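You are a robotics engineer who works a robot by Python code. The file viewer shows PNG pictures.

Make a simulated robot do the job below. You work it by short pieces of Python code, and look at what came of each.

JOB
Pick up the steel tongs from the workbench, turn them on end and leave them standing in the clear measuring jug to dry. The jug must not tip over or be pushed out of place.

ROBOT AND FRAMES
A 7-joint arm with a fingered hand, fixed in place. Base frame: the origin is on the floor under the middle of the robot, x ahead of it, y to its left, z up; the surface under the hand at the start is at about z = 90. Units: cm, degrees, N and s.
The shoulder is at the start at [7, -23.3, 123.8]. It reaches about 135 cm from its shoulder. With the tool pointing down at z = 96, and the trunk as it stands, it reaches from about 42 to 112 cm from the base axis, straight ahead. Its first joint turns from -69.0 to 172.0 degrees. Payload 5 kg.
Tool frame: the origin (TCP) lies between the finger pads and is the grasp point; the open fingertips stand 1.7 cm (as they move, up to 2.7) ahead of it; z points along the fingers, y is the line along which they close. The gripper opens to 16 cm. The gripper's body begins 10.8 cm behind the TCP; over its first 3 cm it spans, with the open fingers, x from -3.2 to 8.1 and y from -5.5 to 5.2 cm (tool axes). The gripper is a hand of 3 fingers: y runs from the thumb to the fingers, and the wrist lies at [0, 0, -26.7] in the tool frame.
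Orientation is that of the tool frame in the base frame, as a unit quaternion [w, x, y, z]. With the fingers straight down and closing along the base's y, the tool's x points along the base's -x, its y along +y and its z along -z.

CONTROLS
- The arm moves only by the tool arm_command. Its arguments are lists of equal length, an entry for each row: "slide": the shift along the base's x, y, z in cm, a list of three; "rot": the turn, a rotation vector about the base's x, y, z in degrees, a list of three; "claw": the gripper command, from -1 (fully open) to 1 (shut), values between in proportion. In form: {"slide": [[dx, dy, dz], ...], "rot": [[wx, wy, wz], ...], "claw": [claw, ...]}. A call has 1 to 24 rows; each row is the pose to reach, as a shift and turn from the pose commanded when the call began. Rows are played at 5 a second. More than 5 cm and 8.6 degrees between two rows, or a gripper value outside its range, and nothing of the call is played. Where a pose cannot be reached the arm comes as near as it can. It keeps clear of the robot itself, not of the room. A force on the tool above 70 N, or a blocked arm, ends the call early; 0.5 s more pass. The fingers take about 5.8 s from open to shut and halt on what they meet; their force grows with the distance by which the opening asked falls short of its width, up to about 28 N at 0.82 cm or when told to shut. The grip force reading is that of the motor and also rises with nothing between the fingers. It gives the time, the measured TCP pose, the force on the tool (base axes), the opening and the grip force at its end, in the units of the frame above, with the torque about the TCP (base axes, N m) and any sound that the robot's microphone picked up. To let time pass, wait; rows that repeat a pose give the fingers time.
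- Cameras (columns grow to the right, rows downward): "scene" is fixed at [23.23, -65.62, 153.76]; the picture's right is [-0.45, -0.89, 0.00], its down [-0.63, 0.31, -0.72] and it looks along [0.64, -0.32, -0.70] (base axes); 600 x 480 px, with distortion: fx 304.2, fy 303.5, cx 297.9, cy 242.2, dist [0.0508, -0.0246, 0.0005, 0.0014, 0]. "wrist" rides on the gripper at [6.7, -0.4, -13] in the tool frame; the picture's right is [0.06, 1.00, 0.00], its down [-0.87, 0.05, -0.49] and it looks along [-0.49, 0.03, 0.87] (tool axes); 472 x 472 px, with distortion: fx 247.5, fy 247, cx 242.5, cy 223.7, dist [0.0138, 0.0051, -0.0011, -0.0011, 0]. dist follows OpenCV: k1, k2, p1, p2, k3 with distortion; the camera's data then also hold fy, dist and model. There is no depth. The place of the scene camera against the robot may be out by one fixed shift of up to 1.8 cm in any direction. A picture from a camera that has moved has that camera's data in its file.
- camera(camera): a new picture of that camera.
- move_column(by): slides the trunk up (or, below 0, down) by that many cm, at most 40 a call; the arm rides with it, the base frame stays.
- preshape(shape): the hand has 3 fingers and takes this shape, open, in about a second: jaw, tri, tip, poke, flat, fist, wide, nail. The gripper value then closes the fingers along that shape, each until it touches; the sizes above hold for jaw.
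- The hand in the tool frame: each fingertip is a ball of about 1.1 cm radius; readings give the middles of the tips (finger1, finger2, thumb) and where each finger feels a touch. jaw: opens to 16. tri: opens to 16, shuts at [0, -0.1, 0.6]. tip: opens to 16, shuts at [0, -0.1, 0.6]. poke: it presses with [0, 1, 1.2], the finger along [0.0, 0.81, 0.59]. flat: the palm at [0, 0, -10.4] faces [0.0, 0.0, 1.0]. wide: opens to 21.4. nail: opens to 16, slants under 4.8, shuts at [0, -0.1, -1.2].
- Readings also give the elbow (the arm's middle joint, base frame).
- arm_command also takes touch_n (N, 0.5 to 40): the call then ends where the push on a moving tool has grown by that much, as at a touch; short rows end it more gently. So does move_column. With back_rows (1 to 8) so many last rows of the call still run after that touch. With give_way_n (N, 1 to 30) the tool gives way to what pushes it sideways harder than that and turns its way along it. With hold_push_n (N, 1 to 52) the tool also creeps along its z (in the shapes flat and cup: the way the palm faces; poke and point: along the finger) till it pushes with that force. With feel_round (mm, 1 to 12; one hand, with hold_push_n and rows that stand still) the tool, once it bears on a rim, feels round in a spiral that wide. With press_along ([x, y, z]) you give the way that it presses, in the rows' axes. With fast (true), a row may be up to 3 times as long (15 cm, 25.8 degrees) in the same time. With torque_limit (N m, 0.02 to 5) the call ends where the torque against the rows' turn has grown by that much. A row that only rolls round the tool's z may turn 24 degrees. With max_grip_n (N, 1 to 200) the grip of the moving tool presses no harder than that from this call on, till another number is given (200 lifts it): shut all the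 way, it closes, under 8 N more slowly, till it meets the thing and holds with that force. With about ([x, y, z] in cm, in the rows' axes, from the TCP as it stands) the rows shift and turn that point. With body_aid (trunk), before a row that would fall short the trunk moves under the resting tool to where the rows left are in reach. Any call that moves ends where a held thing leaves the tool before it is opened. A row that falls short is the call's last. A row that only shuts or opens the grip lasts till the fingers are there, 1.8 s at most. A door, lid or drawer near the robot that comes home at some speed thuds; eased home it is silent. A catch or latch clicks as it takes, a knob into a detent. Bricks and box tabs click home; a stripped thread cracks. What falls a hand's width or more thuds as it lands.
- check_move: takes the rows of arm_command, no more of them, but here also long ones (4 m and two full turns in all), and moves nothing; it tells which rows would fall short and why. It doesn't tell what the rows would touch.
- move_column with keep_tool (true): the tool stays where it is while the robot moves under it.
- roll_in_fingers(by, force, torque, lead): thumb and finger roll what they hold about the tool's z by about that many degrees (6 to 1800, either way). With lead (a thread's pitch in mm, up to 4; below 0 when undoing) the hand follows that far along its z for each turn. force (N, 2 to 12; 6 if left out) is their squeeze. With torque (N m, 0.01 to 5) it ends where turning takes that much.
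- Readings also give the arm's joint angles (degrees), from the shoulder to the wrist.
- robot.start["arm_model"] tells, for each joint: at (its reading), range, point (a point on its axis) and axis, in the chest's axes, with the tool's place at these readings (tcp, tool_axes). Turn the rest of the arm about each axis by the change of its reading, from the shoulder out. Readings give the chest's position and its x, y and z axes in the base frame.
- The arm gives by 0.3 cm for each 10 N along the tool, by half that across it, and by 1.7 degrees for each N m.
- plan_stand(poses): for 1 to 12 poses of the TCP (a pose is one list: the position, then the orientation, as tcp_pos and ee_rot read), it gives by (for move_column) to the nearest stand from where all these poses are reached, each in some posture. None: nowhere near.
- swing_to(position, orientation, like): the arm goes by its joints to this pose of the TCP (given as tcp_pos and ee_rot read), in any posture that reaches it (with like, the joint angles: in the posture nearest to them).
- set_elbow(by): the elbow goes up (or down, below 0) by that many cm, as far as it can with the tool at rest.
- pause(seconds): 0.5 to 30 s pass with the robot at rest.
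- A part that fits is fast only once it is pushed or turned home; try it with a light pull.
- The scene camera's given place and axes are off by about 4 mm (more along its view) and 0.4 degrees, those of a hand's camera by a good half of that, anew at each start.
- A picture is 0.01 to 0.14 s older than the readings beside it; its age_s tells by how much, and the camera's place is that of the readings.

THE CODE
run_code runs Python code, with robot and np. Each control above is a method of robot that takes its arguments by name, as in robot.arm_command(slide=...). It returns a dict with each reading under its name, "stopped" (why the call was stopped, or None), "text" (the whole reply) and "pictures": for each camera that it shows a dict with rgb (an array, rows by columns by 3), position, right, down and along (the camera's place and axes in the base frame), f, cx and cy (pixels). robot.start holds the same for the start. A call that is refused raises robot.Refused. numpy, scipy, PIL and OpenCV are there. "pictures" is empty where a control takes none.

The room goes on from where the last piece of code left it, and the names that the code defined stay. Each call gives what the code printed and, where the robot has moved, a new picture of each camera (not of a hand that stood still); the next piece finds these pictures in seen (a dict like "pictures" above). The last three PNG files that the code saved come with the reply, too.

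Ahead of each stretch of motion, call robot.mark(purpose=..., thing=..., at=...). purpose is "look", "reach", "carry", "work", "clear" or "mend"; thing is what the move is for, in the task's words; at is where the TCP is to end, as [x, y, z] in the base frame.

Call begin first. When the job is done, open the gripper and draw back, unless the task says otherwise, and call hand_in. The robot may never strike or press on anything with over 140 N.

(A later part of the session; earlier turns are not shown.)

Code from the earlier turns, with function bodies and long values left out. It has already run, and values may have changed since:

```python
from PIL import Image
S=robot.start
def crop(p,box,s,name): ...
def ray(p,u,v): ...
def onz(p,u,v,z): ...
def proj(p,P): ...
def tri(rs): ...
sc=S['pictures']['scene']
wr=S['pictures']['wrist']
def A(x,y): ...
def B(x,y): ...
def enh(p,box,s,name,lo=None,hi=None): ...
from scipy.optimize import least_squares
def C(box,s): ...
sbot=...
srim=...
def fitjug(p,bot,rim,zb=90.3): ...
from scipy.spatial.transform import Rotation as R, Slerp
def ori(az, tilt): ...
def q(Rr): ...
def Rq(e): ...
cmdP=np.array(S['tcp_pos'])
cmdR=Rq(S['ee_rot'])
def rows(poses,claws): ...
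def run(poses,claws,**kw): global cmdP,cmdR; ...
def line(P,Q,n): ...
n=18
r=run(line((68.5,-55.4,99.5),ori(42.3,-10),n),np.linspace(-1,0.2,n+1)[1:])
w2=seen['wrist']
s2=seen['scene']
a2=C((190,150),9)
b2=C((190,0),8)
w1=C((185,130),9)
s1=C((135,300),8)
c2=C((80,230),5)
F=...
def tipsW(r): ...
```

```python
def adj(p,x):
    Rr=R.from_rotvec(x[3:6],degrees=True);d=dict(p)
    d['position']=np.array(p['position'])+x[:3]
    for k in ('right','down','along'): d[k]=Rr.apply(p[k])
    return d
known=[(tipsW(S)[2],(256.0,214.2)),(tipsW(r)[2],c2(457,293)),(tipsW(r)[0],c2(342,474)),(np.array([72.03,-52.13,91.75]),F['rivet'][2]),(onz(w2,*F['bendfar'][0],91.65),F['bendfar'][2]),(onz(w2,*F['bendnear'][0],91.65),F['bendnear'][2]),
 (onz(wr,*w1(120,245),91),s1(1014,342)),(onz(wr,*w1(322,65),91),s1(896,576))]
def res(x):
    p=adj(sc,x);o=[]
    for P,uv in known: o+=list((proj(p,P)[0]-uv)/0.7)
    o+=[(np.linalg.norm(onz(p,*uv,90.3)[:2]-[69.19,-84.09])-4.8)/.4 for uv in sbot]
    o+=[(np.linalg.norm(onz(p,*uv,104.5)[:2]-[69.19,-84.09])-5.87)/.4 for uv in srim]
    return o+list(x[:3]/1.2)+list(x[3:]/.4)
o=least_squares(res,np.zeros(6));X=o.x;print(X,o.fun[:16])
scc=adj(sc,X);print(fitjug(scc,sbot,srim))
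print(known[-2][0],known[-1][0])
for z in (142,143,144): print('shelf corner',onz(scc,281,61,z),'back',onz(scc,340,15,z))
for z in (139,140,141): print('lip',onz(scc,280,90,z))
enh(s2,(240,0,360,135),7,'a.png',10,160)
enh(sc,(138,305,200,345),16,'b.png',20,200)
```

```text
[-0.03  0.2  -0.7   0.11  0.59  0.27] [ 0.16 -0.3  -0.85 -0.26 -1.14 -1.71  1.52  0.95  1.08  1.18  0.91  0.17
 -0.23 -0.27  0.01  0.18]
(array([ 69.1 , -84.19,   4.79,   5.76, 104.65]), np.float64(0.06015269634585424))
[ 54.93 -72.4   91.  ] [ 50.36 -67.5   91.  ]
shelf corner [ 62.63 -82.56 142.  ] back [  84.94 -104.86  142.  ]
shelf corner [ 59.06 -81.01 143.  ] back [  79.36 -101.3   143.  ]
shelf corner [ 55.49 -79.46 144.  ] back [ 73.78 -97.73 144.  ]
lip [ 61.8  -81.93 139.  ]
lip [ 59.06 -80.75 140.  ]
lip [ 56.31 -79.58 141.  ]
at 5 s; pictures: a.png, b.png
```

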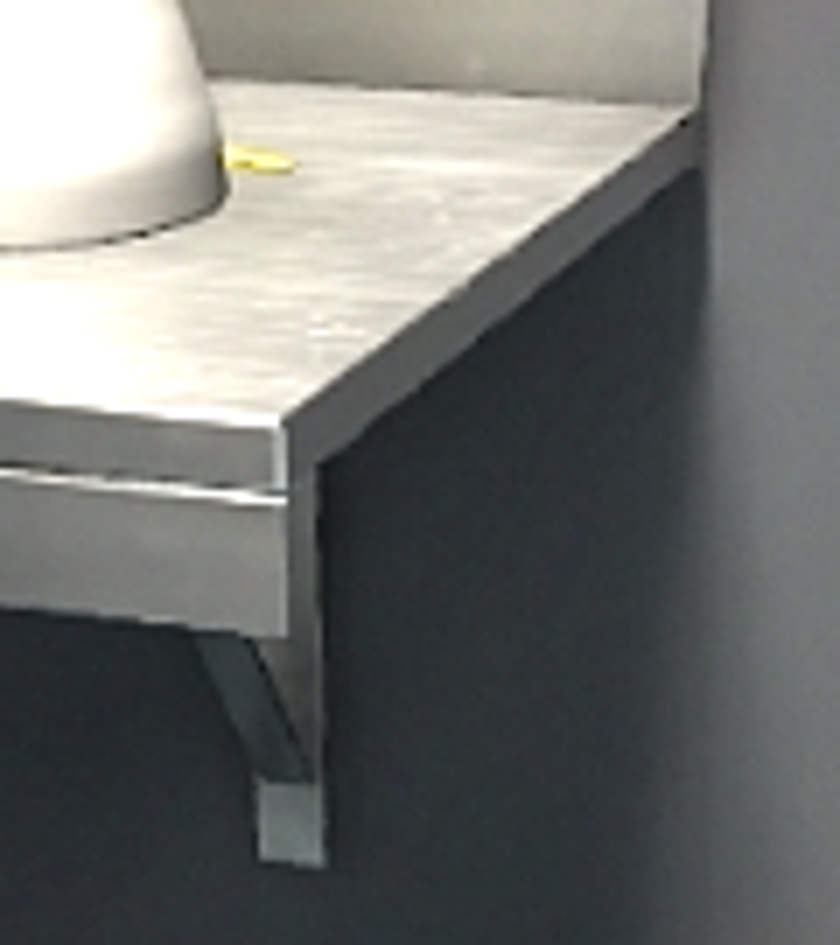

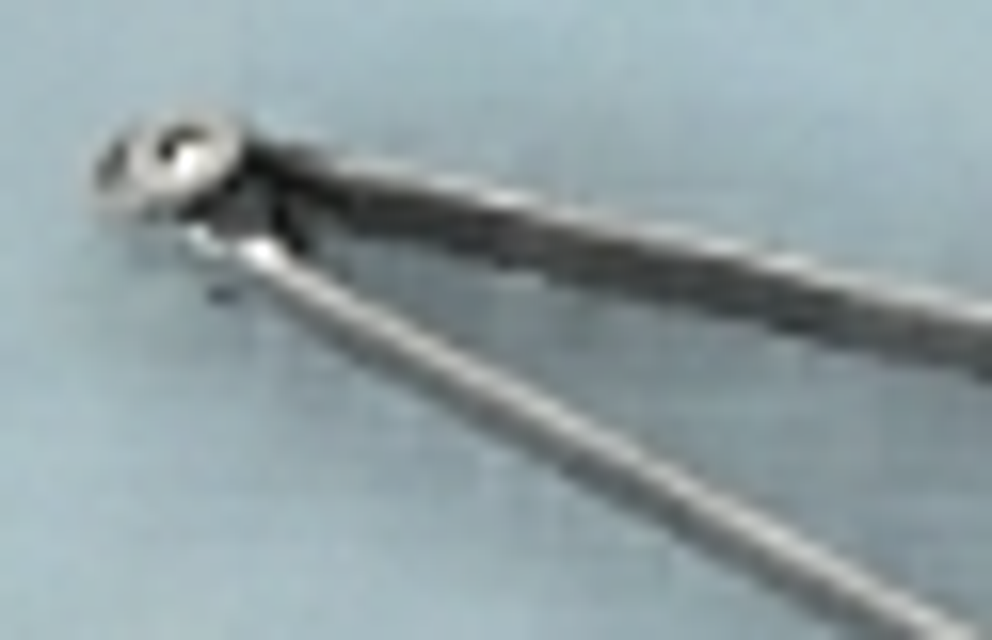

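```python
cmdP=np.array(r['tcp_pos'])
G=np.array([68.12,-55.72]);Qg=ori(42.7,-4)
zs=[99.3,98.3,97,95.7,94.5,93.5,92.9,92.5,92.25,92.05,91.9,91.75,91.6,91.45,91.3,91.15]
sl=Slerp([0,1],R.concatenate([cmdR,Qg]))
ps=[];cl=[]
for z in zs:
    s=min(1,(cmdP[2]-z)/(cmdP[2]-93.5))
    ps.append((np.r_[cmdP[:2]+(G-cmdP[:2])*s,z],sl(s)));cl.append(0.2+0.22*s)
robot.mark(purpose='reach',thing='steel tongs',at=[68.1,-55.7,91.8])
r=run(ps,cl,touch_n=4)
```

```text
clock: 9.2
tcp_pos: [68.13, -55.84, 92.02]
ee_rot: [-0.035, -0.364, 0.931, -0.012]
ft_force: [-0.3, 0.6, 0.2]
wrist_torque: [0.01, -0.01, -0.02]
width: 4.62
grip_force: 0.0
shape: jaw
fingertips: [[1.49, 3.28, 0.75], [-1.45, 3.41, 0.6], [-0.04, -3.47, 0.52]]
joint angles: [-40.3, 130.6, 18.1, 105.4, -58.3, 21.0, -1.0]
elbow: [34.01, -65.37, 150.07]
joints allow a turn about the tool's z of: [180.0, -180.0]
trunk travel left (down, up): [-62.8, 31.2]
chest position: [0.5, -0.61, 123.76]
chest axes: [[1.0, 0.0001, -0.0038], [0.0, 1.0, 0.0053], [0.0038, -0.0053, 1.0]]
stopped in row 13: the force on the tool changed by as much as was asked; the commanded pose now lies on the row's line, as far along as the tool got
at 9 s; pictures: scene, wrist
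```

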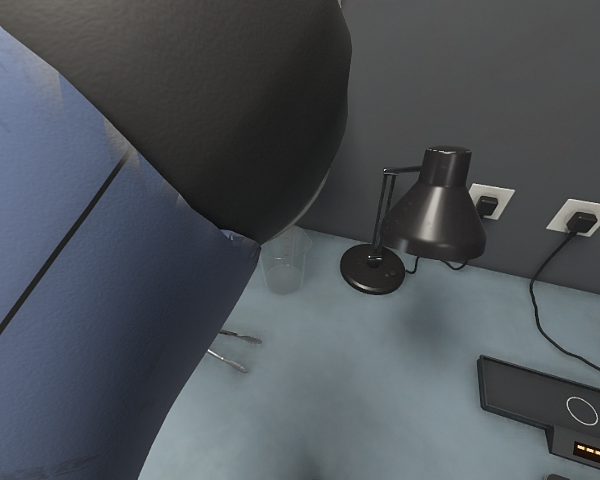

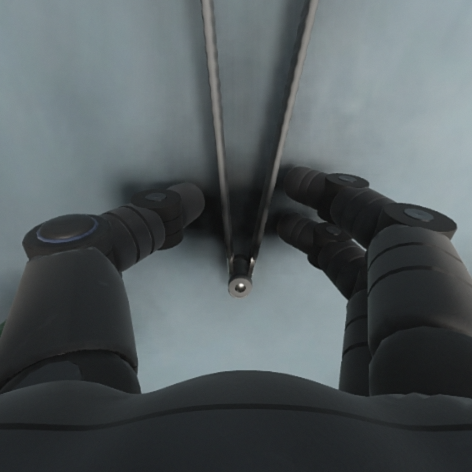

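```python
w3=seen['wrist'];r3=r
r=run([(cmdP,cmdR)]*2,[1,1])
```

```text
clock: 11.3
tcp_pos: [68.33, -55.8, 91.96]
ee_rot: [-0.034, -0.363, 0.931, -0.012]
ft_force: [-0.8, -0.5, -0.7]
mean force: [-0.19, 0.15, 0.49]
wrist_torque: [0.01, -0.01, -0.05]
width: 1.87
grip_force: 27.9
shape: jaw
fingertips: [[1.5, 1.63, 0.52], [-1.49, 1.5, 0.41], [0.06, -1.5, 0.2]]
touch: [[1.52, 0.89, 0.42], [-1.55, 0.66, 0.38], [-0.08, -0.57, 0.31]]
joint angles: [-40.5, 130.6, 18.2, 105.4, -58.2, 20.9, -0.9]
elbow: [34.01, -65.37, 150.07]
joints allow a turn about the tool's z of: [180.0, -180.0]
trunk travel left (down, up): [-62.8, 31.2]
chest position: [0.5, -0.62, 123.76]
chest axes: [[1.0, 0.0, -0.0038], [0.0, 1.0, 0.0054], [0.0038, -0.0054, 1.0]]
at 11 s; pictures: scene, wrist
```

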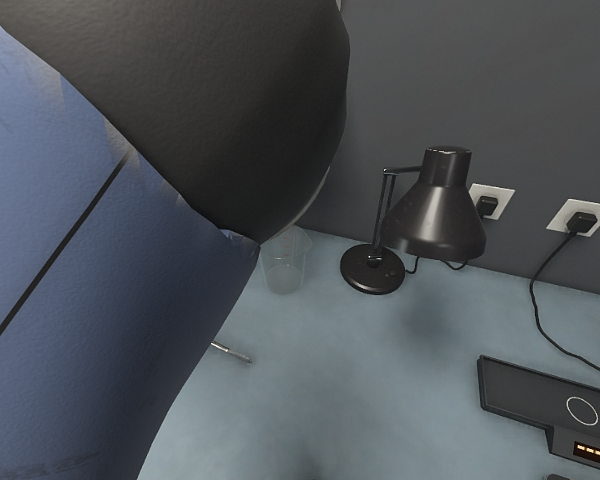

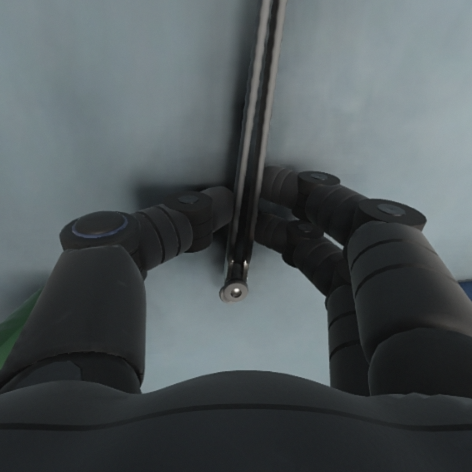

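```python
w4=seen['wrist'];s4=seen['scene'];r4=r
enh(w4,(180,0,320,320),4,'a.png',10,170)
enh(s4,(190,320,280,380),10,'b.png',20,200)
M=S['arm_model']
def FK(th,chest=None,frames=False):
    chest=chest or r4
    Rr=np.eye(3);t=np.zeros(3);pts=[];axs=[]
    for i in range(7):
        p=np.array(M['point'][i]);ax=np.array(M['axis'][i]);ax=ax/np.linalg.norm(ax)
        pts.append(Rr@p+t);axs.append(Rr@ax)
        Ri=R.from_rotvec(ax*np.radians(th[i]-M['at'][i])).as_matrix()
        t=t+Rr@(p-Ri@p);Rr=Rr@Ri
    Cx=np.array(chest['chest axes']).T;c=np.array(chest['chest position'])
    P=c+Cx@(Rr@np.array(M['tcp'])+t);Q=R.from_matrix(Cx@Rr@np.array(M['tool_axes']).T)
    return P,Q,c+np.array(pts)@Cx.T
P,Q,J=FK(r['joint angles']);print(P,q(Q),J)
def IK(P,Q,th0,ez=None):
    lo,hi=np.array(M['range']).T
    def f(th):
        p,qq,J=FK(th);o=list(p-P)+list((qq*Q.inv()).as_rotvec(degrees=True))+list((th-th0)*.003)
        if ez is not None:o.append((J[3,2]-ez)*.3)
        return o
    o=least_squares(f,np.clip(th0,lo+.1,hi-.1),bounds=(lo,hi));return o.x,np.abs(o.fun[:6]).max()
th0=np.array(r['joint angles'])
for P_,Q_ in [((71,-86,127),ori(-45,75)),((73,-88,111),ori(-45,70)),((74,-86,111),ori(-20,70))]:
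    for ez in (160,150,140,130,120,110):
        th,e=IK(np.array(P_),Q_,th0,ez);print(ez,th.round(),round(e,2),FK(th)[2][3],FK(th)[2][4])
c=robot.check_move(**rows([((66,-58,110),ori(35,0)),((63,-68,126),ori(0,55)),((71,-86,127),ori(-45,75))],[1]*3));print({k:v for k,v in c.items() if k!='pictures'})
```

```text
[ 68.18 -55.25  92.38] [np.float64(-0.03454873414373905), np.float64(-0.36328736252375193), np.float64(0.93091548614127), np.float64(-0.015001162020467227)] [[  7.3  -14.5  123.8 ]
 [  7.3  -23.3  123.79]
 [ 14.44 -36.09 132.12]
 [ 34.39 -65.18 149.88]
 [ 67.83 -50.86 127.73]
 [ 69.6  -53.83 118.97]
 [ 69.3  -54.13 113.49]]
160 [  3. 131. -22. 115. -29. -41.  67.] 0.0 [  9.01 -66.37 159.99] [ 47.22 -65.66 141.2 ]
150 [ 12. 119. -17. 114. -40. -44.  58.] 0.0 [  5.57 -73.08 150.  ] [ 46.69 -66.67 141.  ]
140 [ 22. 108. -16. 114. -48. -48.  50.] 0.0 [  4.75 -77.14 140.01] [ 46.25 -67.64 140.69]
130 [ 44.  97. -28. 113. -56. -52.  42.] 0.01 [  5.89 -79.22 130.06] [ 45.86 -68.63 140.23]
120 [-17.  84.  44. 112. -64. -57.  35.] 0.0 [  8.94 -79.44 120.01] [ 45.5  -69.69 139.56]
110 [ 14.  73.  25. 112. -72. -63.  26.] 0.0 [ 14.26 -77.43 110.02] [ 45.19 -70.87 138.55]
160 [-18. 136. -26. 111. -13. -43.  74.] 0.0 [ 22.95 -63.48 159.98] [ 50.97 -68.42 128.29]
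150 [ -6. 120. -20. 111. -24. -46.  59.] 0.0 [ 13.64 -72.71 150.  ] [ 49.88 -69.76 127.83]
140 [  7. 108. -21. 111. -31. -49.  48.] 0.0 [  8.99 -77.18 140.01] [ 49.09 -70.77 127.21]
130 [ 34.  98. -38. 110. -37. -52.  38.] 0.01 [  6.66 -79.23 130.06] [ 48.41 -71.65 126.41]
120 [ 129.   97. -122.  110.  -41.  -55.   28.] 0.02 [  6.06 -79.46 120.22] [ 47.75 -72.44 125.37]
110 [-14.  74.  31. 110. -45. -59.  17.] 0.0 [  7.2  -77.88 110.01] [ 47.16 -73.14 123.95]
160 [-17. 136. -42. 108.  29. -26.  45.] 0.0 [ 21.55 -64.01 159.95] [ 42.93 -77.77 125.79]
150 [  4. 120. -39. 108.   9. -22.  31.] 0.0 [  8.26 -73.11 150.  ] [ 42.31 -77.74 124.85]
140 [-66.  78.  72. 107. -27. -26.   6.] 0.74 [  0.2  -78.96 119.36] [ 42.54 -78.47 123.88]
130 [-66.  77.  72. 108. -27. -26.   6.] 0.39 [ -0.21 -78.89 119.17] [ 42.14 -78.5  123.66]
120 [-66.  77.  72. 108. -27. -25.   6.] 0.04 [ -0.61 -78.82 118.99] [ 41.74 -78.53 123.44]
110 [-34.  72.  50. 107. -36. -28.  -1.] 0.0 [  1.02 -77.51 110.  ] [ 41.58 -78.95 122.89]
{'stopped': None, 'text': 'every row is in reach\nfingertips at the last pose, as now bent (base frame): [[72.4, -84.8, 125.3], [72.8, -85.4, 128.2], [70.2, -87.1, 126.8]]', 'every row is in reach': '', 'fingertips at the last pose, as now bent (base frame)': [[72.4, -84.8, 125.3], [72.8, -85.4, 128.2], [70.2, -87.1, 126.8]]}
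at 11 s; pictures: scene, wrist, a.png, b.png
```

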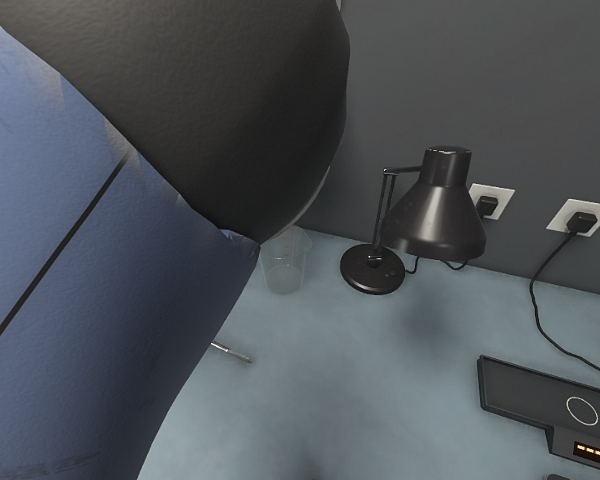

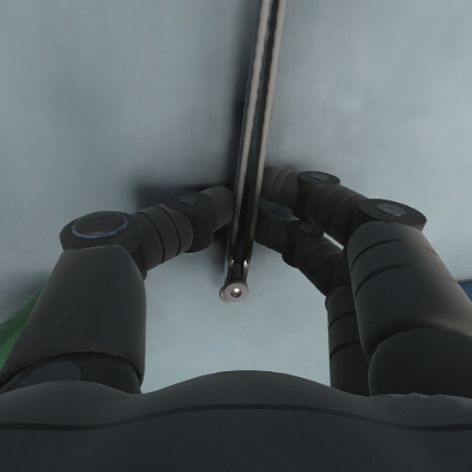

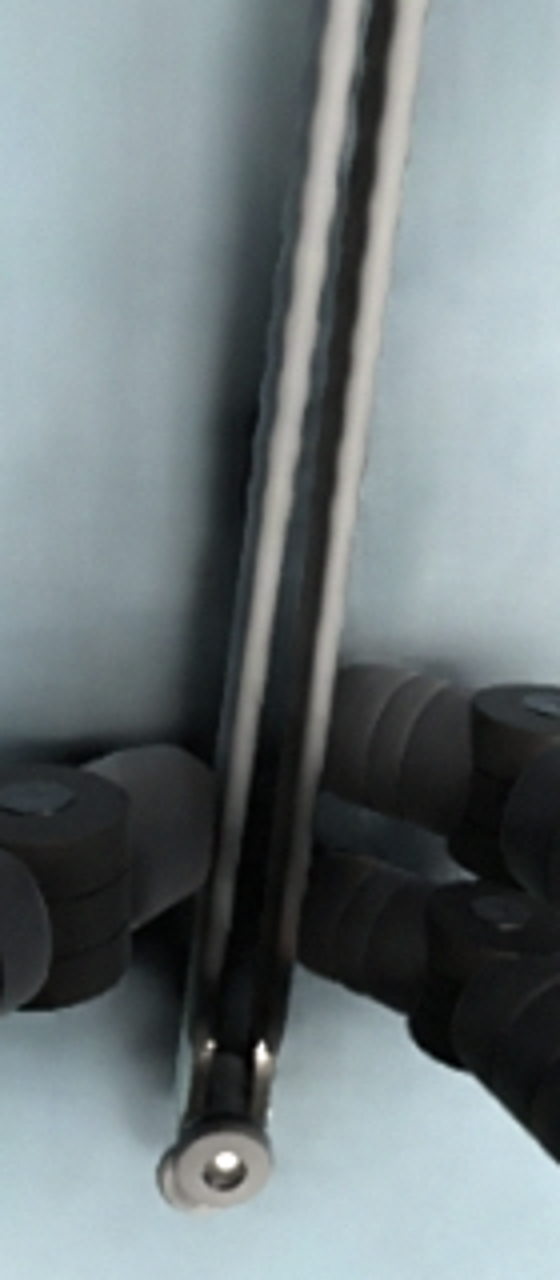

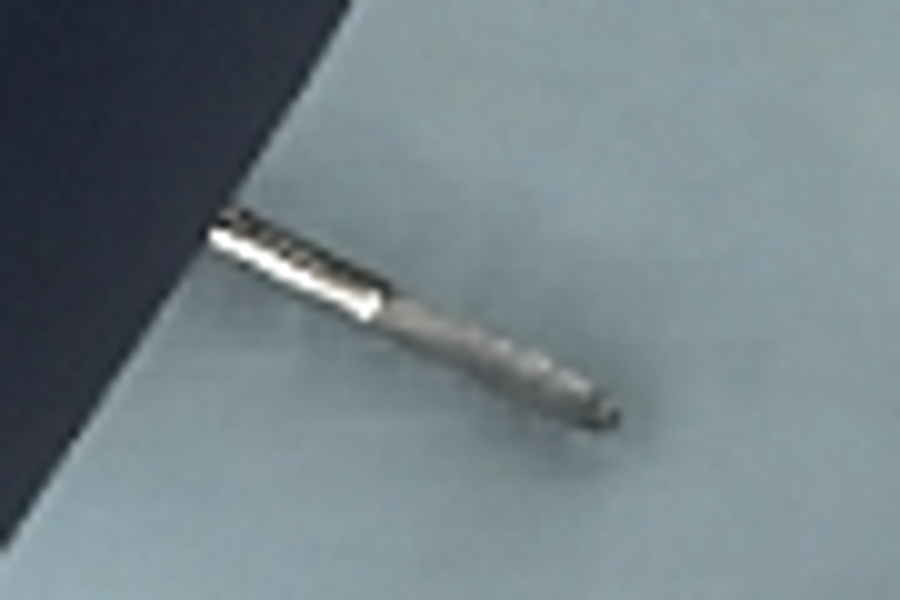

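```python
enh(wr,(170,0,250,40),12,'a.png',10,170)
print(onz(wr,206,11,90),onz(wr,195,2,90),onz(wr,217,2,90))
enh(w3,(210,240,270,310),12,'b.png',10,170)
a4=C((180,0),4);b4=C((190,320),10)
T=np.array(r4['tcp_pos']);Q4=Rq(r4['ee_rot'])
tip=onz(scc,*b4(618,420),91.1);print('tip',tip,Q4.inv().apply(tip-T))
print('rivet',tri([ray(w3,239.8,287.2),ray(w2,*F['rivet'][0]),ray(wr,*F['rivet'][1])]))
for z in (91.8,92.1,92.4):
  for uv in (a4(223,1168),a4(378,0)):
    P=onz(w4,*uv,z);print(P,Q4.inv().apply(P-T))
```

```text
[ 29.82 -70.36  90.  ] [ 28.79 -72.22  90.  ] [ 28.53 -68.46  90.  ]
tip [ 51.82 -69.05  91.1 ] [21.    1.42  2.38]
rivet (array([ 71.86, -52.22,  92.27]), [np.float64(0.13323049922468908), np.float64(0.05883840343493652), np.float64(0.14080921205348176)])
[ 72.79 -51.82  91.8 ] [-5.97 -0.09 -0.27]
[ 60.58 -61.85  91.8 ] [9.76 0.79 0.87]
[ 72.6 -52.   92.1] [-5.69 -0.1  -0.55]
[ 60.67 -61.81  92.1 ] [9.69 0.76 0.56]
[ 72.42 -52.18  92.4 ] [-5.41 -0.1  -0.83]
[ 60.75 -61.77  92.4 ] [9.63 0.74 0.26]
at 11 s; pictures: a.png, b.png
```

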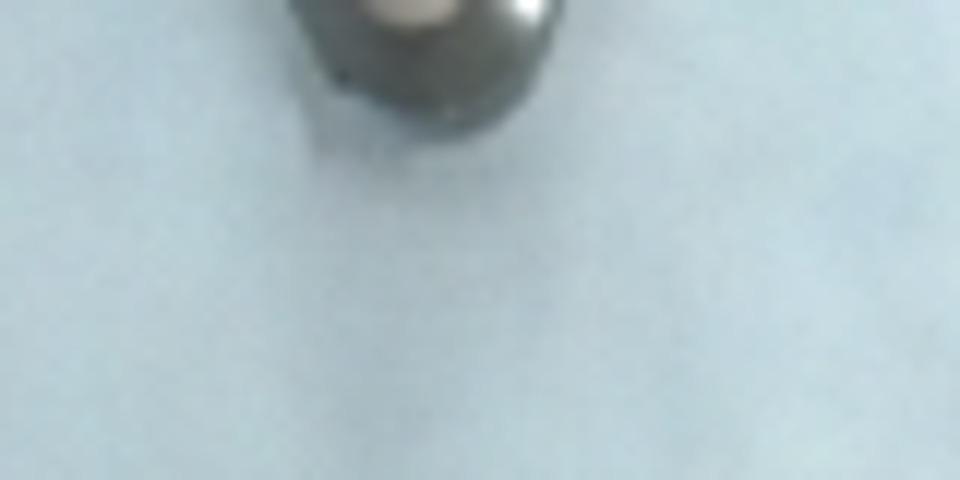

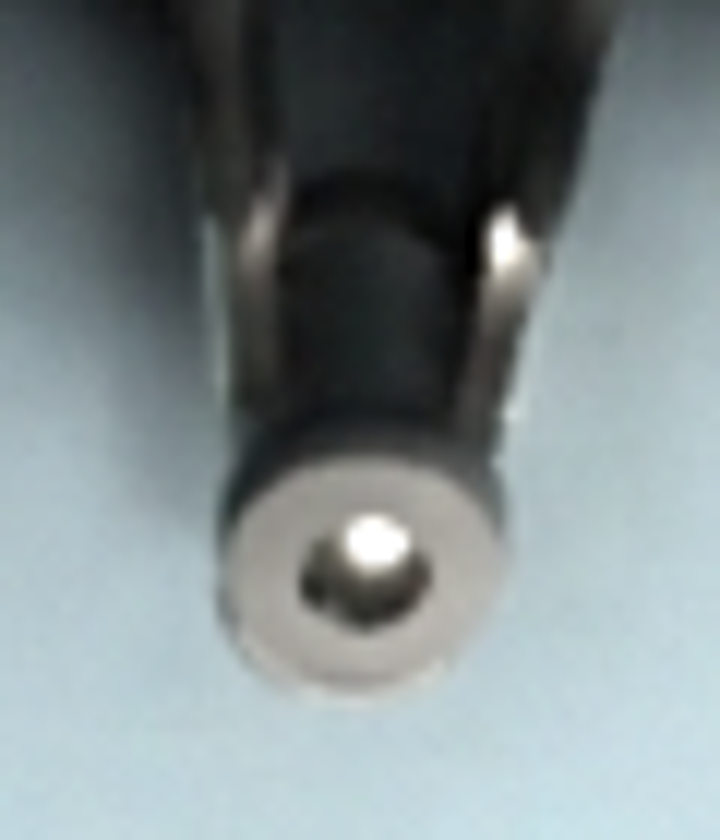

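```python
def Jac(th):
    P,Q,_=FK(th);Jm=np.zeros((6,7))
    for i in range(7):
        t=np.array(th,float);t[i]+=.01;p,qq,_=FK(t)
        Jm[:,i]=np.r_[p-P,(qq*Q.inv()).as_rotvec(degrees=True)]/.01
    return Jm
def follow(th,poses):
    th=np.array(th,float);out=[]
    for P,Q in poses:
        for _ in range(4):
            p,qq,_=FK(th);e=np.r_[P-p,(Q*qq.inv()).as_rotvec(degrees=True)]
            th=th+np.linalg.pinv(Jac(th))@e
        out.append(th.copy())
    return out
def lin(P0,Q0,P1,Q1,n):
    sl=Slerp([0,1],R.concatenate([Q0,Q1]));return [(np.array(P0)+(np.array(P1)-P0)*s,sl(s)) for s in np.linspace(0,1,n+1)[1:]]
thA=S['joint angles'];thB=[-36.7,136.2,18.6,103.8,-65.6,27.7,-1.7];thC=r4['joint angles']
print(follow(thA,lin(*FK(thA)[:2],*FK(thB)[:2],20))[-1],thB)
print(follow(thB,lin(*FK(thB)[:2],*FK(thC)[:2],10))[-1],thC)
cam=scc['position']
def segd(p,a,b):
    t=np.clip((p-a)@(b-a)/((b-a)@(b-a)),0,1);return np.linalg.norm(a+t*(b-a)-p)
def camd(th):
    J=FK(th)[2];return min(segd(cam,J[1],J[3]),segd(cam,J[3],J[4]))
TIP=np.array([21,1.42,2.38]);HIN=np.array([-5.6,-.25,.5])
ps=lin(*FK(thC)[:2],(67,-56,102),ori(42,-4),3)+lin(np.array((67,-56,102)),ori(42,-4),(62,-72,128),ori(-35,65),12)+lin(np.array((62,-72,128)),ori(-35,65),(71,-86,127),ori(-45,75),4)+lin(np.array((71,-86,127)),ori(-45,75),(73,-88,111),ori(-45,70),4)
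print(camd(thA),camd(thB),camd(thC))
for th in follow(thC,ps): print(th.round(),FK(th)[2][3],round(camd(th),1))
```

```text
[-34.25 142.37   9.89 104.8  -55.52  31.26   1.55] [-36.7, 136.2, 18.6, 103.8, -65.6, 27.7, -1.7]
[-40.61 130.4   18.52 105.37 -58.51  20.79  -1.  ] [-40.5, 130.6, 18.2, 105.4, -58.2, 20.9, -0.9]
16.643890105865395 11.928847270160837 11.017154364448546
[-37. 131.  18. 106. -60.  23.  -2.] [ 32.8  -65.24 151.35] 9.1
[-34. 131.  17. 106. -62.  25.  -2.] [ 31.26 -65.18 152.77] 7.4
[-31. 131.  17. 106. -64.  27.  -3.] [ 29.79 -65.02 154.16] 6.0
[-25. 126.  16. 109. -65.  23.   2.] [ 25.14 -67.85 153.21] 1.7
[-19. 122.  15. 111. -65.  18.   7.] [ 20.72 -70.33 151.66] 4.3
[-12. 118.  13. 114. -67.  13.  11.] [ 16.67 -72.47 149.53] 6.3
[ -5. 114.  11. 116. -68.   8.  16.] [ 13.1  -74.31 146.87] 8.2
[  3. 110.   8. 118. -70.   3.  21.] [ 10.15 -75.86 143.74] 9.8
[ 11. 106.   5. 120. -73.  -2.  25.] [  7.91 -77.13 140.25] 11.1
[ 21. 103.  -0. 122. -76.  -8.  30.] [  6.43 -78.09 136.65] 12.0
[ 32. 101.  -8. 124. -78. -13.  35.] [  5.28 -78.61 134.03] 12.3
[ 40. 102. -14. 126. -77. -18.  41.] [  3.49 -78.49 134.16] 11.5
[ 42. 104. -17. 128. -74. -23.  47.] [  1.8  -78.14 135.21] 10.7
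[ 43. 105. -18. 129. -74. -28.  54.] [  0.89 -77.9  135.86] 10.2
[ 43. 105. -17. 130. -75. -34.  61.] [  0.74 -77.8  136.25] 10.0
[ 42. 104. -20. 126. -71. -39.  58.] [  1.87 -78.19 135.01] 11.6
[ 42. 102. -22. 122. -67. -44.  54.] [  3.06 -78.54 133.75] 13.9
[ 41. 100. -24. 117. -62. -48.  49.] [  4.33 -78.84 132.42] 16.4
[ 40.  98. -25. 113. -56. -52.  43.] [  5.7  -79.11 130.97] 19.2
[ 39.  99. -29. 113. -50. -52.  42.] [  5.47 -79.05 131.37] 21.0
[ 37.  99. -32. 112. -46. -52.  41.] [  5.62 -79.06 131.33] 22.8
[ 35.  99. -35. 111. -41. -52.  40.] [  6.04 -79.12 130.92] 24.7
[ 34.  98. -37. 110. -37. -52.  38.] [  6.67 -79.22 130.17] 26.7
at 11 s; pictures: none, as the robot has not moved
```

```python
from scipy.interpolate import CubicSpline
JUG=np.array([69.15,-84.1])
def smooth(x): x=np.clip(x,0,1);return x*x*(3-2*x)
def carry(tip0,az0,t0,tip1,az1,t1,n):
    out=[]
    for i in range(1,n+1):
        s=i/n
        z=tip0[2]+(tip1[2]-tip0[2])*smooth(s)
        k=smooth((s-.05)/.95)
        xy=tip0[:2]+(np.array(tip1[:2])-tip0[:2])*smooth((s-.3)/.7)
        Q=ori(az0+(az1-az0)*k,t0+(t1-t0)*k)
        out.append((np.r_[xy,z]-Q.apply(TIP),Q))
    return out
P0,Q0,_=FK(thC)
lift=lin(P0,Q0,P0+[0,0,3],Q0,1)
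tip0=lift[-1][0]+Q0.apply(TIP)
car=carry(tip0,42.7,-4,(62,-77,108),-45,75,20)
rest=lin(*car[-1],(71,-86,127),ori(-45,75),2)+lin(np.array((71,-86,127)),ori(-45,75),(73,-88,111),ori(-45,70),2)+lin(np.array((73,-88,111)),ori(-45,70),(62,-77,117),ori(-45,70),2)
import copy
r4o=r4
for name,ez,dz in (('plain',None,0),('elbow140',140,0),('elbow134',134,0),('trunk-15',None,-15),('trunk-22',None,-22)):
    r4=dict(r4o);r4['chest position']=list(np.array(r4o['chest position'])+[0,0,dz])
    th=thC
    if ez:
        for e in np.linspace(149,ez,8): th,_=IK(P0,Q0,np.array(th),e)
    if dz: th=follow(thC,lin(P0+[0,0,dz],Q0,P0,Q0,8))[-1]
    ths=follow(th,lift+car+rest)
    print(name,min(camd(t) for t in ths))
    for t in ths[:21:4]+ths[22::2]: print('  ',t.round(),FK(t)[2][3],FK(t)[2][4],round(camd(t),1))
r4=r4o
```

```text
plain 5.205604855589425
   [-38. 131.  18. 105. -60.  23.  -2.] [ 33.31 -64.93 151.33] [ 67.65 -50.62 130.61] 9.7
   [-33. 127.  18. 104. -60.  24.   0.] [ 29.37 -67.48 150.81] [ 66.31 -54.5  134.08] 6.2
   [-14. 112.  15. 102. -64.  18.  10.] [ 16.11 -75.01 144.21] [ 57.65 -65.91 142.03] 12.2
   [ 25.  77.  21. 106. -96. -20.  20.] [ 15.31 -78.26 114.64] [ 44.07 -73.98 145.76] 22.3
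   [ 17.  72.  35. 119. -98. -47.  39.] [ 14.69 -77.28 109.66] [ 37.94 -68.18 144.16] 17.4
   [ 14.  76.  30. 123. -99. -59.  53.] [ 13.19 -78.3  113.35] [ 39.47 -63.31 143.32] 18.7
   [ 18.  70.  25. 112. -74. -65.  23.] [ 16.09 -76.46 107.52] [ 45.13 -71.19 138.21] 26.9
   [  0.  62.  29. 110. -46. -64.   1.] [ 10.61 -73.71  98.96] [ 46.62 -73.62 121.71] 39.9
   [  22.   57.   27.  127. -125.  -66.   64.] [ 21.35 -71.47  98.29] [ 40.97 -61.34 134.7 ] 25.9
elbow140 14.740417724947012
   [-50. 120.  42. 103. -79.  15.  -7.] [ 32.1  -70.76 141.14] [ 68.65 -51.39 131.02] 15.1
   [-46. 116.  43. 102. -79.  16.  -5.] [ 28.76 -72.59 140.47] [ 67.25 -55.36 134.54] 14.8
   [-35. 102.  47. 101. -79.  11.   6.] [ 17.74 -77.58 134.41] [ 58.19 -66.98 142.45] 19.7
   [-22.  86.  56. 107. -82. -13.  22.] [  8.97 -79.54 122.23] [ 43.82 -72.82 145.76] 19.9
   [-20.  80.  60. 120. -84. -42.  40.] [  6.91 -79.21 117.31] [ 37.74 -67.33 144.17] 16.6
   [-23.  83.  58. 124. -88. -56.  54.] [  7.87 -79.46 119.98] [ 39.34 -62.76 143.3 ] 17.5
   [-26.  85.  52. 113. -63. -56.  35.] [  8.55 -79.5  120.99] [ 45.53 -69.59 139.63] 23.2
   [-33.  81.  42. 110. -42. -57.  25.] [  6.24 -79.17 117.04] [ 47.57 -72.67 124.98] 33.7
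   [-27.  80.  51. 129. -88. -59.  62.] [  6.3  -79.11 116.52] [ 40.11 -60.47 134.48] 24.4
elbow134 16.213079692028405
   [-59. 116.  57. 102. -87.  11.  -8.] [ 32.05 -72.35 136.03] [ 69.09 -51.9  131.18] 19.4
   [-57. 113.  59. 101. -86.  12.  -6.] [ 29.03 -73.84 135.7 ] [ 67.63 -55.88 134.7 ] 19.2
   [-48. 101.  64. 100. -84.   8.   5.] [ 18.53 -77.9  131.64] [ 58.32 -67.34 142.53] 21.7
   [-39.  87.  72. 108. -81. -12.  22.] [  8.35 -79.58 123.19] [ 43.8  -72.7  145.75] 19.6
   [-38.  82.  74. 120. -80. -40.  41.] [  5.25 -79.39 119.51] [ 37.72 -67.12 144.18] 16.2
   [-40.  84.  73. 124. -85. -55.  55.] [  6.86 -79.54 121.56] [ 39.33 -62.63 143.3 ] 17.1
   [-43.  86.  68. 113. -62. -56.  36.] [  8.01 -79.57 122.44] [ 45.58 -69.43 139.74] 22.7
   [-51.  84.  58. 110. -41. -55.  28.] [  6.08 -79.46 120.25] [ 47.77 -72.44 125.38] 32.2
   [-45.  82.  66. 129. -84. -58.  63.] [  5.12 -79.38 119.45] [ 40.1  -60.31 134.5 ] 23.7
trunk-15 10.83993573077894
   [-27. 135.  18. 103. -69.  34.  -7.] [ 28.75 -62.28 143.27] [ 66.95 -49.2  129.73] 11.7
   [-23. 132.  18. 100. -69.  35.  -4.] [ 25.81 -64.33 142.59] [ 65.76 -52.98 133.2 ] 10.8
   [ -9. 121.  17.  96. -70.  30.   8.] [ 15.47 -71.11 137.35] [ 57.32 -64.22 141.27] 15.5
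   [ 17. 107.  12. 101. -74.   4.  26.] [  5.84 -76.78 126.28] [ 43.44 -70.19 145.15] 17.6
   [ 33. 102.   5. 112. -79. -27.  46.] [  3.76 -78.07 121.3 ] [ 37.43 -64.91 143.82] 15.7
   [ 26. 108.   6. 117. -79. -39.  59.] [  3.05 -76.59 126.41] [ 38.79 -60.04 142.61] 16.0
   [ 13. 107.  10. 106. -65. -41.  49.] [  6.93 -76.77 126.39] [ 45.9  -66.58 140.21] 20.4
   [ 24.  97.  -7. 107. -60. -47.  43.] [  8.29 -79.15 115.73] [ 48.56 -70.71 126.71] 33.2
   [ 29. 108.  -6. 126. -79. -40.  70.] [  2.39 -76.78 125.65] [ 39.39 -57.4  133.95] 22.3
trunk-22 14.755830617288254
   [-23. 138.  18. 100. -73.  39. -11.] [ 27.2  -60.13 139.42] [ 66.84 -48.42 129.17] 15.2
   [-20. 135.  18.  96. -73.  41.  -8.] [ 24.76 -61.95 138.8 ] [ 65.75 -52.16 132.65] 14.8
   [ -8. 125.  18.  91. -72.  35.   6.] [ 15.62 -68.5  134.29] [ 57.38 -63.36 140.84] 17.5
   [ 13. 114.  15.  96. -72.  11.  26.] [  5.62 -74.22 125.72] [ 43.4  -69.2  144.71] 17.4
   [ 25. 112.  11. 108. -74. -19.  46.] [  1.79 -75.26 122.72] [ 37.27 -63.79 143.29] 15.5
   [ 22. 116.  10. 112. -75. -32.  59.] [  1.62 -73.64 126.32] [ 38.48 -59.12 141.96] 16.4
   [ 11. 115.  12. 102. -64. -33.  51.] [  6.34 -73.97 126.28] [ 45.81 -65.47 139.8 ] 20.2
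   [ 12. 105.   4. 105. -60. -40.  48.] [  7.97 -77.39 117.36] [ 48.71 -69.38 126.81] 32.2
   [ 24. 110.   5. 122. -81. -35.  68.] [  2.73 -75.81 121.54] [ 38.91 -56.76 133.44] 23.8
at 11 s; pictures: none, as the robot has not moved
```

```python
robot.mark(purpose='carry',thing='steel tongs',at=[72.5,-88,111])
r=run(line(cmdP+[0,0,3],cmdR,4),[1]*4)
if r['stopped'] is None and r['grip_force']>15:
    r=robot.move_column(by=-20,keep_tool=True);print(r['text'])
```

```text
clock: 12.5
tcp_pos: [68.22, -55.68, 94.94]
ee_rot: [-0.032, -0.363, 0.931, -0.012]
ft_force: [0.1, -0.1, -1.3]
wrist_torque: [0.08, -0.08, 0.03]
width: 1.74
grip_force: 28.2
shape: jaw
fingertips: [[1.46, 1.7, 0.49], [-1.49, 1.5, 0.41], [0.06, -1.53, 0.25]]
touch: [[1.51, 0.95, 0.34], [-1.44, 0.77, 0.47], [-0.1, -0.6, 0.31]]
joint angles: [-37.6, 131.0, 18.0, 105.7, -59.8, 22.7, -1.3]
elbow: [33.0, -65.09, 151.54]
joints allow a turn about the tool's z of: [180.0, -180.0]
trunk travel left (down, up): [-62.8, 31.2]
chest position: [0.5, -0.61, 123.76]
chest axes: [[1.0, 0.0001, -0.0038], [0.0, 1.0, 0.0054], [0.0038, -0.0054, 1.0]]
clock: 15.9
tcp_pos: [68.21, -55.71, 94.91]
ee_rot: [-0.033, -0.363, 0.931, -0.012]
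ft_force: [-0.3, -0.4, -0.7]
wrist_torque: [0.08, -0.07, 0.01]
width: 1.69
grip_force: 27.7
shape: jaw
fingertips: [[1.46, 1.7, 0.49], [-1.49, 1.5, 0.41], [0.06, -1.53, 0.25]]
touch: [[1.61, 0.89, 0.47], [-1.52, 0.76, 0.4], [-0.1, -0.61, 0.33]]
joint angles: [-24.0, 136.7, 17.8, 100.8, -71.4, 37.2, -9.1]
elbow: [27.17, -61.16, 140.54]
trunk travel left (down, up): [-42.8, 51.2]
chest position: [0.24, -0.42, 103.92]
chest axes: [[1.0, 0.0, -0.0035], [0.0, 1.0, 0.0052], [0.0035, -0.0052, 1.0]]
at 16 s; pictures: scene, wrist
```

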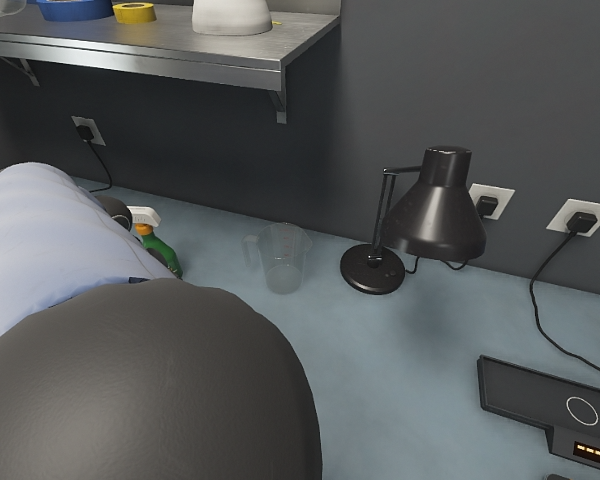

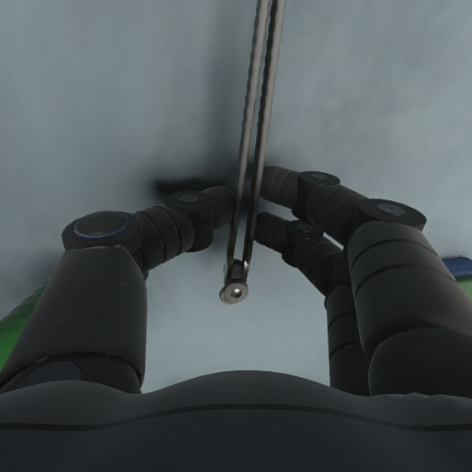

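```python
w5=seen['wrist'];s5=seen['scene'];r5=r
i1=enh(w4,(200,0,310,320),4,'a.png',10,170);i2=enh(w5,(200,0,310,320),4,'a.png',10,170)
im=Image.new('RGB',(880,1280));im.paste(i1,(0,0));im.paste(i2,(440,0));im.save('a.png')
r4=r5
def segseg(a,b,c,d): return min(segd(a+(b-a)*t,c,d) for t in np.linspace(0,1,60))
def shelfd(p):
    u=(p[0]+p[1])/2**.5;v=(p[0]-p[1])/2**.5
    return np.linalg.norm([max(0,-22/2**.5-u),max(0,139.5/2**.5-v),max(0,139.5-p[2])])
def report(ps,th):
    last=(cmdP,cmdR)
    for (P,Q),t in zip(ps,follow(th,ps)):
        J=FK(t)[2];tp=P+Q.apply(TIP)
        vis=min(segseg(cam,tp,J[3],J[4]),segseg(cam,tp,J[4],J[5]),segseg(cam,tp,J[5],P))
        sh=min(shelfd(P+Q.apply([x,y,z])) for x in(-3.5,3.5) for y in(-7,0,7) for z in np.linspace(-30,0,11))
        print(P.round(1),tp.round(1),t.round(),'cam',round(camd(t)),'vis',round(vis),'shelf',round(sh,1),round(shelfd(J[4])),'step',round(np.linalg.norm(P-last[0]),1),round(np.degrees((Q*last[1].inv()).magnitude()),1));last=(P,Q)
tip0=cmdP+cmdR.apply(TIP)
car=carry(tip0,42.7,-4,(62,-78,108),-38,78,24)
report(car,r['joint angles'])
```

```text
[ 68.1 -55.8  95.2] [ 51.6 -69.1  94.3] [-24. 136.  17. 100. -71.  37. -10.] cam 14 vis 5 shelf 14.7 19 step 0.2 0.3
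[ 68.2 -55.9  95.5] [ 51.6 -69.1  94.5] [-24. 136.  17. 100. -71.  38. -10.] cam 14 vis 5 shelf 14.4 19 step 0.3 0.4
[ 68.4 -56.3  96.2] [ 51.6 -69.1  94.8] [-23. 136.  17.  99. -71.  38. -10.] cam 14 vis 5 shelf 13.6 18 step 0.9 1.6
[ 68.8 -56.9  97.4] [ 51.6 -69.1  95.2] [-22. 135.  17.  98. -72.  38.  -9.] cam 14 vis 5 shelf 12.4 17 step 1.4 2.7
[ 69.2 -57.8  98.9] [ 51.6 -69.1  95.7] [-21. 134.  17.  97. -72.  39.  -8.] cam 14 vis 4 shelf 10.6 16 step 1.8 3.7
[ 69.7 -58.9 100.7] [ 51.6 -69.1  96.4] [-19. 132.  17.  96. -72.  39.  -6.] cam 14 vis 4 shelf 8.6 15 step 2.2 4.6
[ 70.  -60.3 102.8] [ 51.6 -69.1  97. ] [-16. 130.  18.  95. -72.  38.  -4.] cam 15 vis 3 shelf 6.6 14 step 2.5 5.4
[ 70.3 -61.9 105. ] [ 51.7 -69.2  97.8] [-13. 127.  18.  94. -71.  37.  -1.] cam 16 vis 1 shelf 4.5 13 step 2.8 6.0
[ 70.4 -63.9 107.4] [ 52.  -69.4  98.6] [-10. 125.  18.  93. -71.  36.   2.] cam 17 vis 0 shelf 2.5 13 step 3.1 6.6
[ 70.5 -66.1 109.9] [ 52.4 -69.8  99.4] [ -6. 122.  18.  92. -71.  33.   6.] cam 17 vis 1 shelf 0.7 13 step 3.3 7.0
[ 70.3 -68.4 112.3] [ 53.  -70.3 100.2] [ -2. 119.  17.  93. -71.  29.   9.] cam 18 vis 3 shelf 1.1 14 step 3.4 7.3
[ 69.9 -70.7 114.8] [ 53.7 -70.9 101.1] [  3. 116.  17.  93. -71.  24.  13.] cam 18 vis 4 shelf 1.5 15 step 3.4 7.5
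[ 69.3 -72.9 117.1] [ 54.5 -71.6 102. ] [  9. 113.  16.  94. -71.  19.  17.] cam 18 vis 4 shelf 2.6 16 step 3.2 7.6
[ 68.5 -74.9 119.2] [ 55.4 -72.3 102.8] [ 14. 110.  15.  96. -72.  12.  20.] cam 18 vis 5 shelf 4.2 19 step 3.0 7.5
[ 67.6 -76.6 121.2] [ 56.3 -73.1 103.6] [ 20. 108.  13.  98. -73.   5.  24.] cam 18 vis 4 shelf 5.5 21 step 2.7 7.4
[ 66.6 -77.9 123. ] [ 57.2 -73.9 104.4] [ 25. 105.  12. 101. -74.  -2.  27.] cam 17 vis 4 shelf 6.5 23 step 2.4 7.1
[ 65.7 -78.9 124.5] [ 58.1 -74.7 105.2] [ 30. 103.  10. 104. -75.  -9.  30.] cam 17 vis 3 shelf 7.1 25 step 2.0 6.7
[ 64.9 -79.6 125.8] [ 59.  -75.4 105.8] [ 34. 102.   9. 106. -76. -16.  33.] cam 16 vis 1 shelf 7.1 26 step 1.7 6.2
[ 64.2 -80.  126.8] [ 59.8 -76.1 106.5] [ 37. 100.   7. 109. -77. -22.  35.] cam 16 vis 0 shelf 7.0 28 step 1.3 5.5
[ 63.6 -80.3 127.6] [ 60.5 -76.7 107. ] [ 38. 100.   6. 111. -77. -27.  38.] cam 16 vis 2 shelf 6.8 28 step 1.0 4.8
[ 63.2 -80.4 128.3] [ 61.1 -77.3 107.4] [ 39. 100.   5. 112. -77. -31.  40.] cam 16 vis 3 shelf 6.5 29 step 0.7 3.9
[ 62.9 -80.4 128.7] [ 61.6 -77.7 107.7] [ 38. 101.   5. 114. -77. -34.  42.] cam 17 vis 4 shelf 6.4 29 step 0.5 3.0
[ 62.8 -80.4 128.9] [ 61.9 -77.9 107.9] [ 38. 101.   5. 114. -77. -36.  44.] cam 17 vis 5 shelf 6.3 30 step 0.3 1.9
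[ 62.7 -80.4 129. ] [ 62. -78. 108.] [ 38. 101.   5. 115. -77. -37.  44.] cam 17 vis 5 shelf 6.3 30 step 0.1 0.6
at 16 s; pictures: a.png
```

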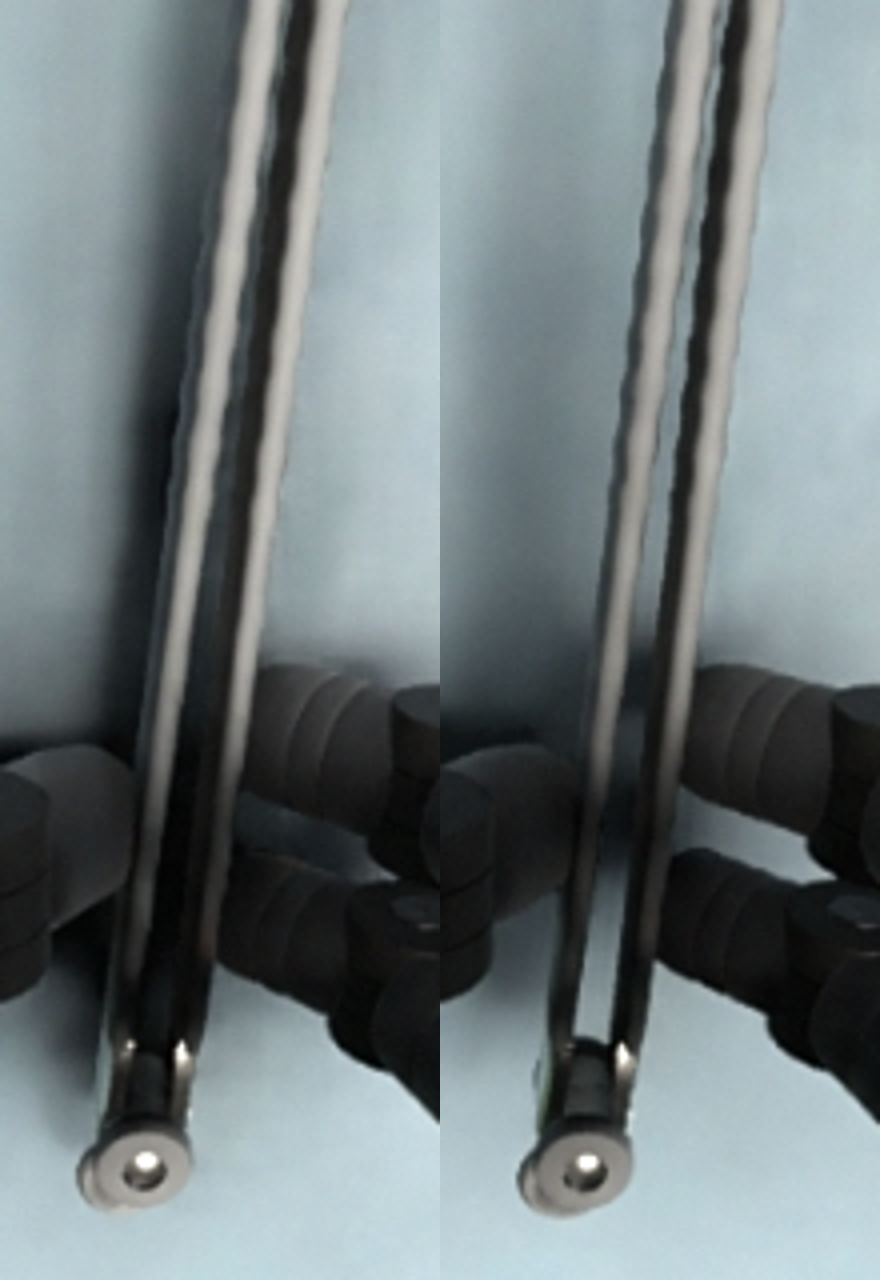

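```python
TIP=np.array([21,1.35,2.7])
W=np.array([0,0,-26.7])
AZ=-38;hd=np.array([np.cos(np.radians(AZ)),np.sin(np.radians(AZ)),0]);lf=np.array([-hd[1],hd[0],0])
def oriL(lean,az=AZ):
    # tongs' axis in the vertical plane of the heading, hinge leaning ahead by lean
    ax=(HIN-TIP)/np.linalg.norm(HIN-TIP)
    h=np.array([np.cos(np.radians(az)),np.sin(np.radians(az)),0])
    want=h*np.sin(np.radians(lean))+np.array([0,0,np.cos(np.radians(lean))])
    Q=ori(az,85.3-lean);v=np.cross(Q.apply(ax),want)
    return R.from_rotvec(v)*Q
Q1=oriL(9);tip1=np.r_[JUG,107]-1.0*hd;P1=tip1-Q1.apply(TIP)
W0=cmdP+cmdR.apply(W);W1=P1+Q1.apply(W)
cor=(Q1*ori(AZ,76.3).inv()).as_rotvec()
def ease(x,a=.25):
    x=np.clip(x,0,1);v=1/(1-a)
    return v*x*x/(2*a) if x<a else (1-v*(1-x)**2/(2*a) if x>1-a else v*(x-a/2))
car=[]
for i in range(1,25):
    s=i/24
    Q=R.from_rotvec(cor*ease(s))*ori(42.7+(AZ-42.7)*ease((s-.05)/.95),-4+80.3*ease((s-.02)/.9))
    Wp=W0+(W1-W0)*ease(s)-hd*3*np.sin(np.pi*ease(s))
    P=Wp-Q.apply(W)
    P[2]=tip0[2]+(107-tip0[2])*ease(s/.8)-Q.apply(TIP)[2]
    car.append((P,Q))
report(car,r['joint angles'])
print([round(float(np.linalg.norm((P+Q.apply(TIP))[:2]-JUG)),1) for P,Q in car])
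print(robot.check_move(**rows(car,[1]*24))['text'])
```

```text
[ 68.2 -55.8  95.6] [ 51.7 -69.2  94.3] [-24. 137.  17. 100. -71.  38. -10.] cam 14 vis 6 shelf 14.3 19 step 0.5 0.4
[ 68.1 -55.7  96.2] [ 51.6 -68.9  94.6] [-23. 136.  17. 100. -71.  38. -10.] cam 14 vis 5 shelf 13.8 19 step 0.6 0.9
[ 68.1 -55.3  97.3] [ 51.4 -68.2  95. ] [-22. 135.  18. 100. -71.  38.  -9.] cam 13 vis 5 shelf 13.0 19 step 1.2 2.1
[ 68.2 -54.8  98.9] [ 51.2 -67.1  95.7] [-20. 134.  19. 100. -71.  39.  -7.] cam 13 vis 5 shelf 11.4 19 step 1.7 3.3
[ 68.4 -54.2 101. ] [ 51.  -65.5  96.5] [-18. 132.  20. 101. -71.  39.  -4.] cam 13 vis 4 shelf 9.6 19 step 2.2 4.5
[ 68.9 -53.7 103.5] [ 51.2 -63.7  97.4] [-15. 130.  21. 101. -71.  38.   1.] cam 14 vis 3 shelf 8.0 19 step 2.6 5.7
[ 69.5 -53.5 106.1] [ 51.7 -61.9  98.3] [-13. 128.  23. 101. -70.  37.   6.] cam 15 vis 2 shelf 7.1 20 step 2.7 6.5
[ 70.3 -53.7 108.6] [ 52.5 -60.4  99.2] [-11. 126.  24. 101. -69.  35.  11.] cam 15 vis 1 shelf 7.0 20 step 2.7 6.7
[ 71.3 -54.4 111.1] [ 53.8 -59.3 100.1] [ -9. 124.  25. 101. -68.  32.  16.] cam 16 vis 1 shelf 7.4 21 step 2.7 6.7
[ 72.2 -55.4 113.4] [ 55.4 -58.7 101. ] [ -7. 122.  26. 102. -67.  28.  20.] cam 16 vis 0 shelf 7.6 21 step 2.8 6.7
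[ 73.1 -56.9 115.7] [ 57.2 -58.6 101.8] [ -5. 121.  26. 102. -66.  24.  24.] cam 16 vis 0 shelf 7.4 22 step 2.9 6.7
[ 74.  -58.8 118. ] [ 59.2 -59.1 102.7] [ -3. 119.  26. 102. -66.  19.  28.] cam 16 vis 0 shelf 6.9 22 step 3.0 6.7
[ 74.7 -61.  120.1] [ 61.3 -60.2 103.6] [ -1. 118.  26. 102. -65.  14.  30.] cam 16 vis 0 shelf 6.2 22 step 3.1 6.7
[ 75.2 -63.5 122.1] [ 63.4 -61.9 104.5] [  1. 117.  26. 102. -64.   9.  32.] cam 16 vis 0 shelf 5.4 22 step 3.3 6.7
[ 75.5 -66.3 123.9] [ 65.4 -64.  105.4] [  3. 115.  25. 102. -64.   3.  34.] cam 16 vis 0 shelf 4.4 22 step 3.4 6.8
[ 75.5 -69.3 125.4] [ 67.3 -66.7 106.1] [  5. 113.  24. 103. -63.  -4.  35.] cam 17 vis 1 shelf 3.7 22 step 3.4 6.8
[ 75.3 -72.4 126.6] [ 68.8 -69.8 106.6] [  7. 111.  23. 103. -62. -11.  35.] cam 18 vis 1 shelf 3.3 22 step 3.4 6.7
[ 74.6 -75.6 127.4] [ 69.7 -73.2 106.9] [  9. 109.  21. 104. -62. -18.  35.] cam 19 vis 1 shelf 3.3 22 step 3.3 6.3
[ 73.6 -78.6 127.8] [ 70.  -76.4 107. ] [ 12. 107.  20. 104. -62. -24.  35.] cam 20 vis 2 shelf 3.6 21 step 3.2 5.5
[ 72.6 -81.  128. ] [ 69.9 -79.1 107. ] [ 14. 105.  18. 105. -63. -29.  34.] cam 21 vis 2 shelf 4.0 21 step 2.6 4.4
[ 71.6 -82.8 128.1] [ 69.5 -81.2 107. ] [ 16. 104.  17. 105. -64. -33.  34.] cam 22 vis 2 shelf 4.5 21 step 2.0 3.2
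[ 70.9 -84.  128.1] [ 69.  -82.5 107. ] [ 17. 103.  16. 105. -64. -35.  34.] cam 22 vis 2 shelf 5.0 21 step 1.5 2.1
[ 70.3 -84.8 128.1] [ 68.5 -83.2 107. ] [ 18. 103.  16. 104. -65. -36.  34.] cam 22 vis 2 shelf 5.2 21 step 0.9 1.2
[ 70.2 -85.  128.1] [ 68.4 -83.5 107. ] [ 18. 103.  16. 104. -66. -36.  34.] cam 22 vis 2 shelf 5.2 21 step 0.3 0.4
[22.9, 23.2, 23.8, 24.8, 26.0, 27.2, 28.3, 29.0, 29.2, 28.9, 28.1, 26.9, 25.1, 23.0, 20.4, 17.5, 14.3, 11.0, 7.7, 5.0, 3.0, 1.6, 1.1, 1.0]
every row is in reach
fingertips at the last pose, as now bent (base frame): [[71.4, -83.6, 126.3], [71.8, -84.0, 129.2], [69.6, -86.2, 128.0]]
at 16 s; pictures: scene, wrist
```

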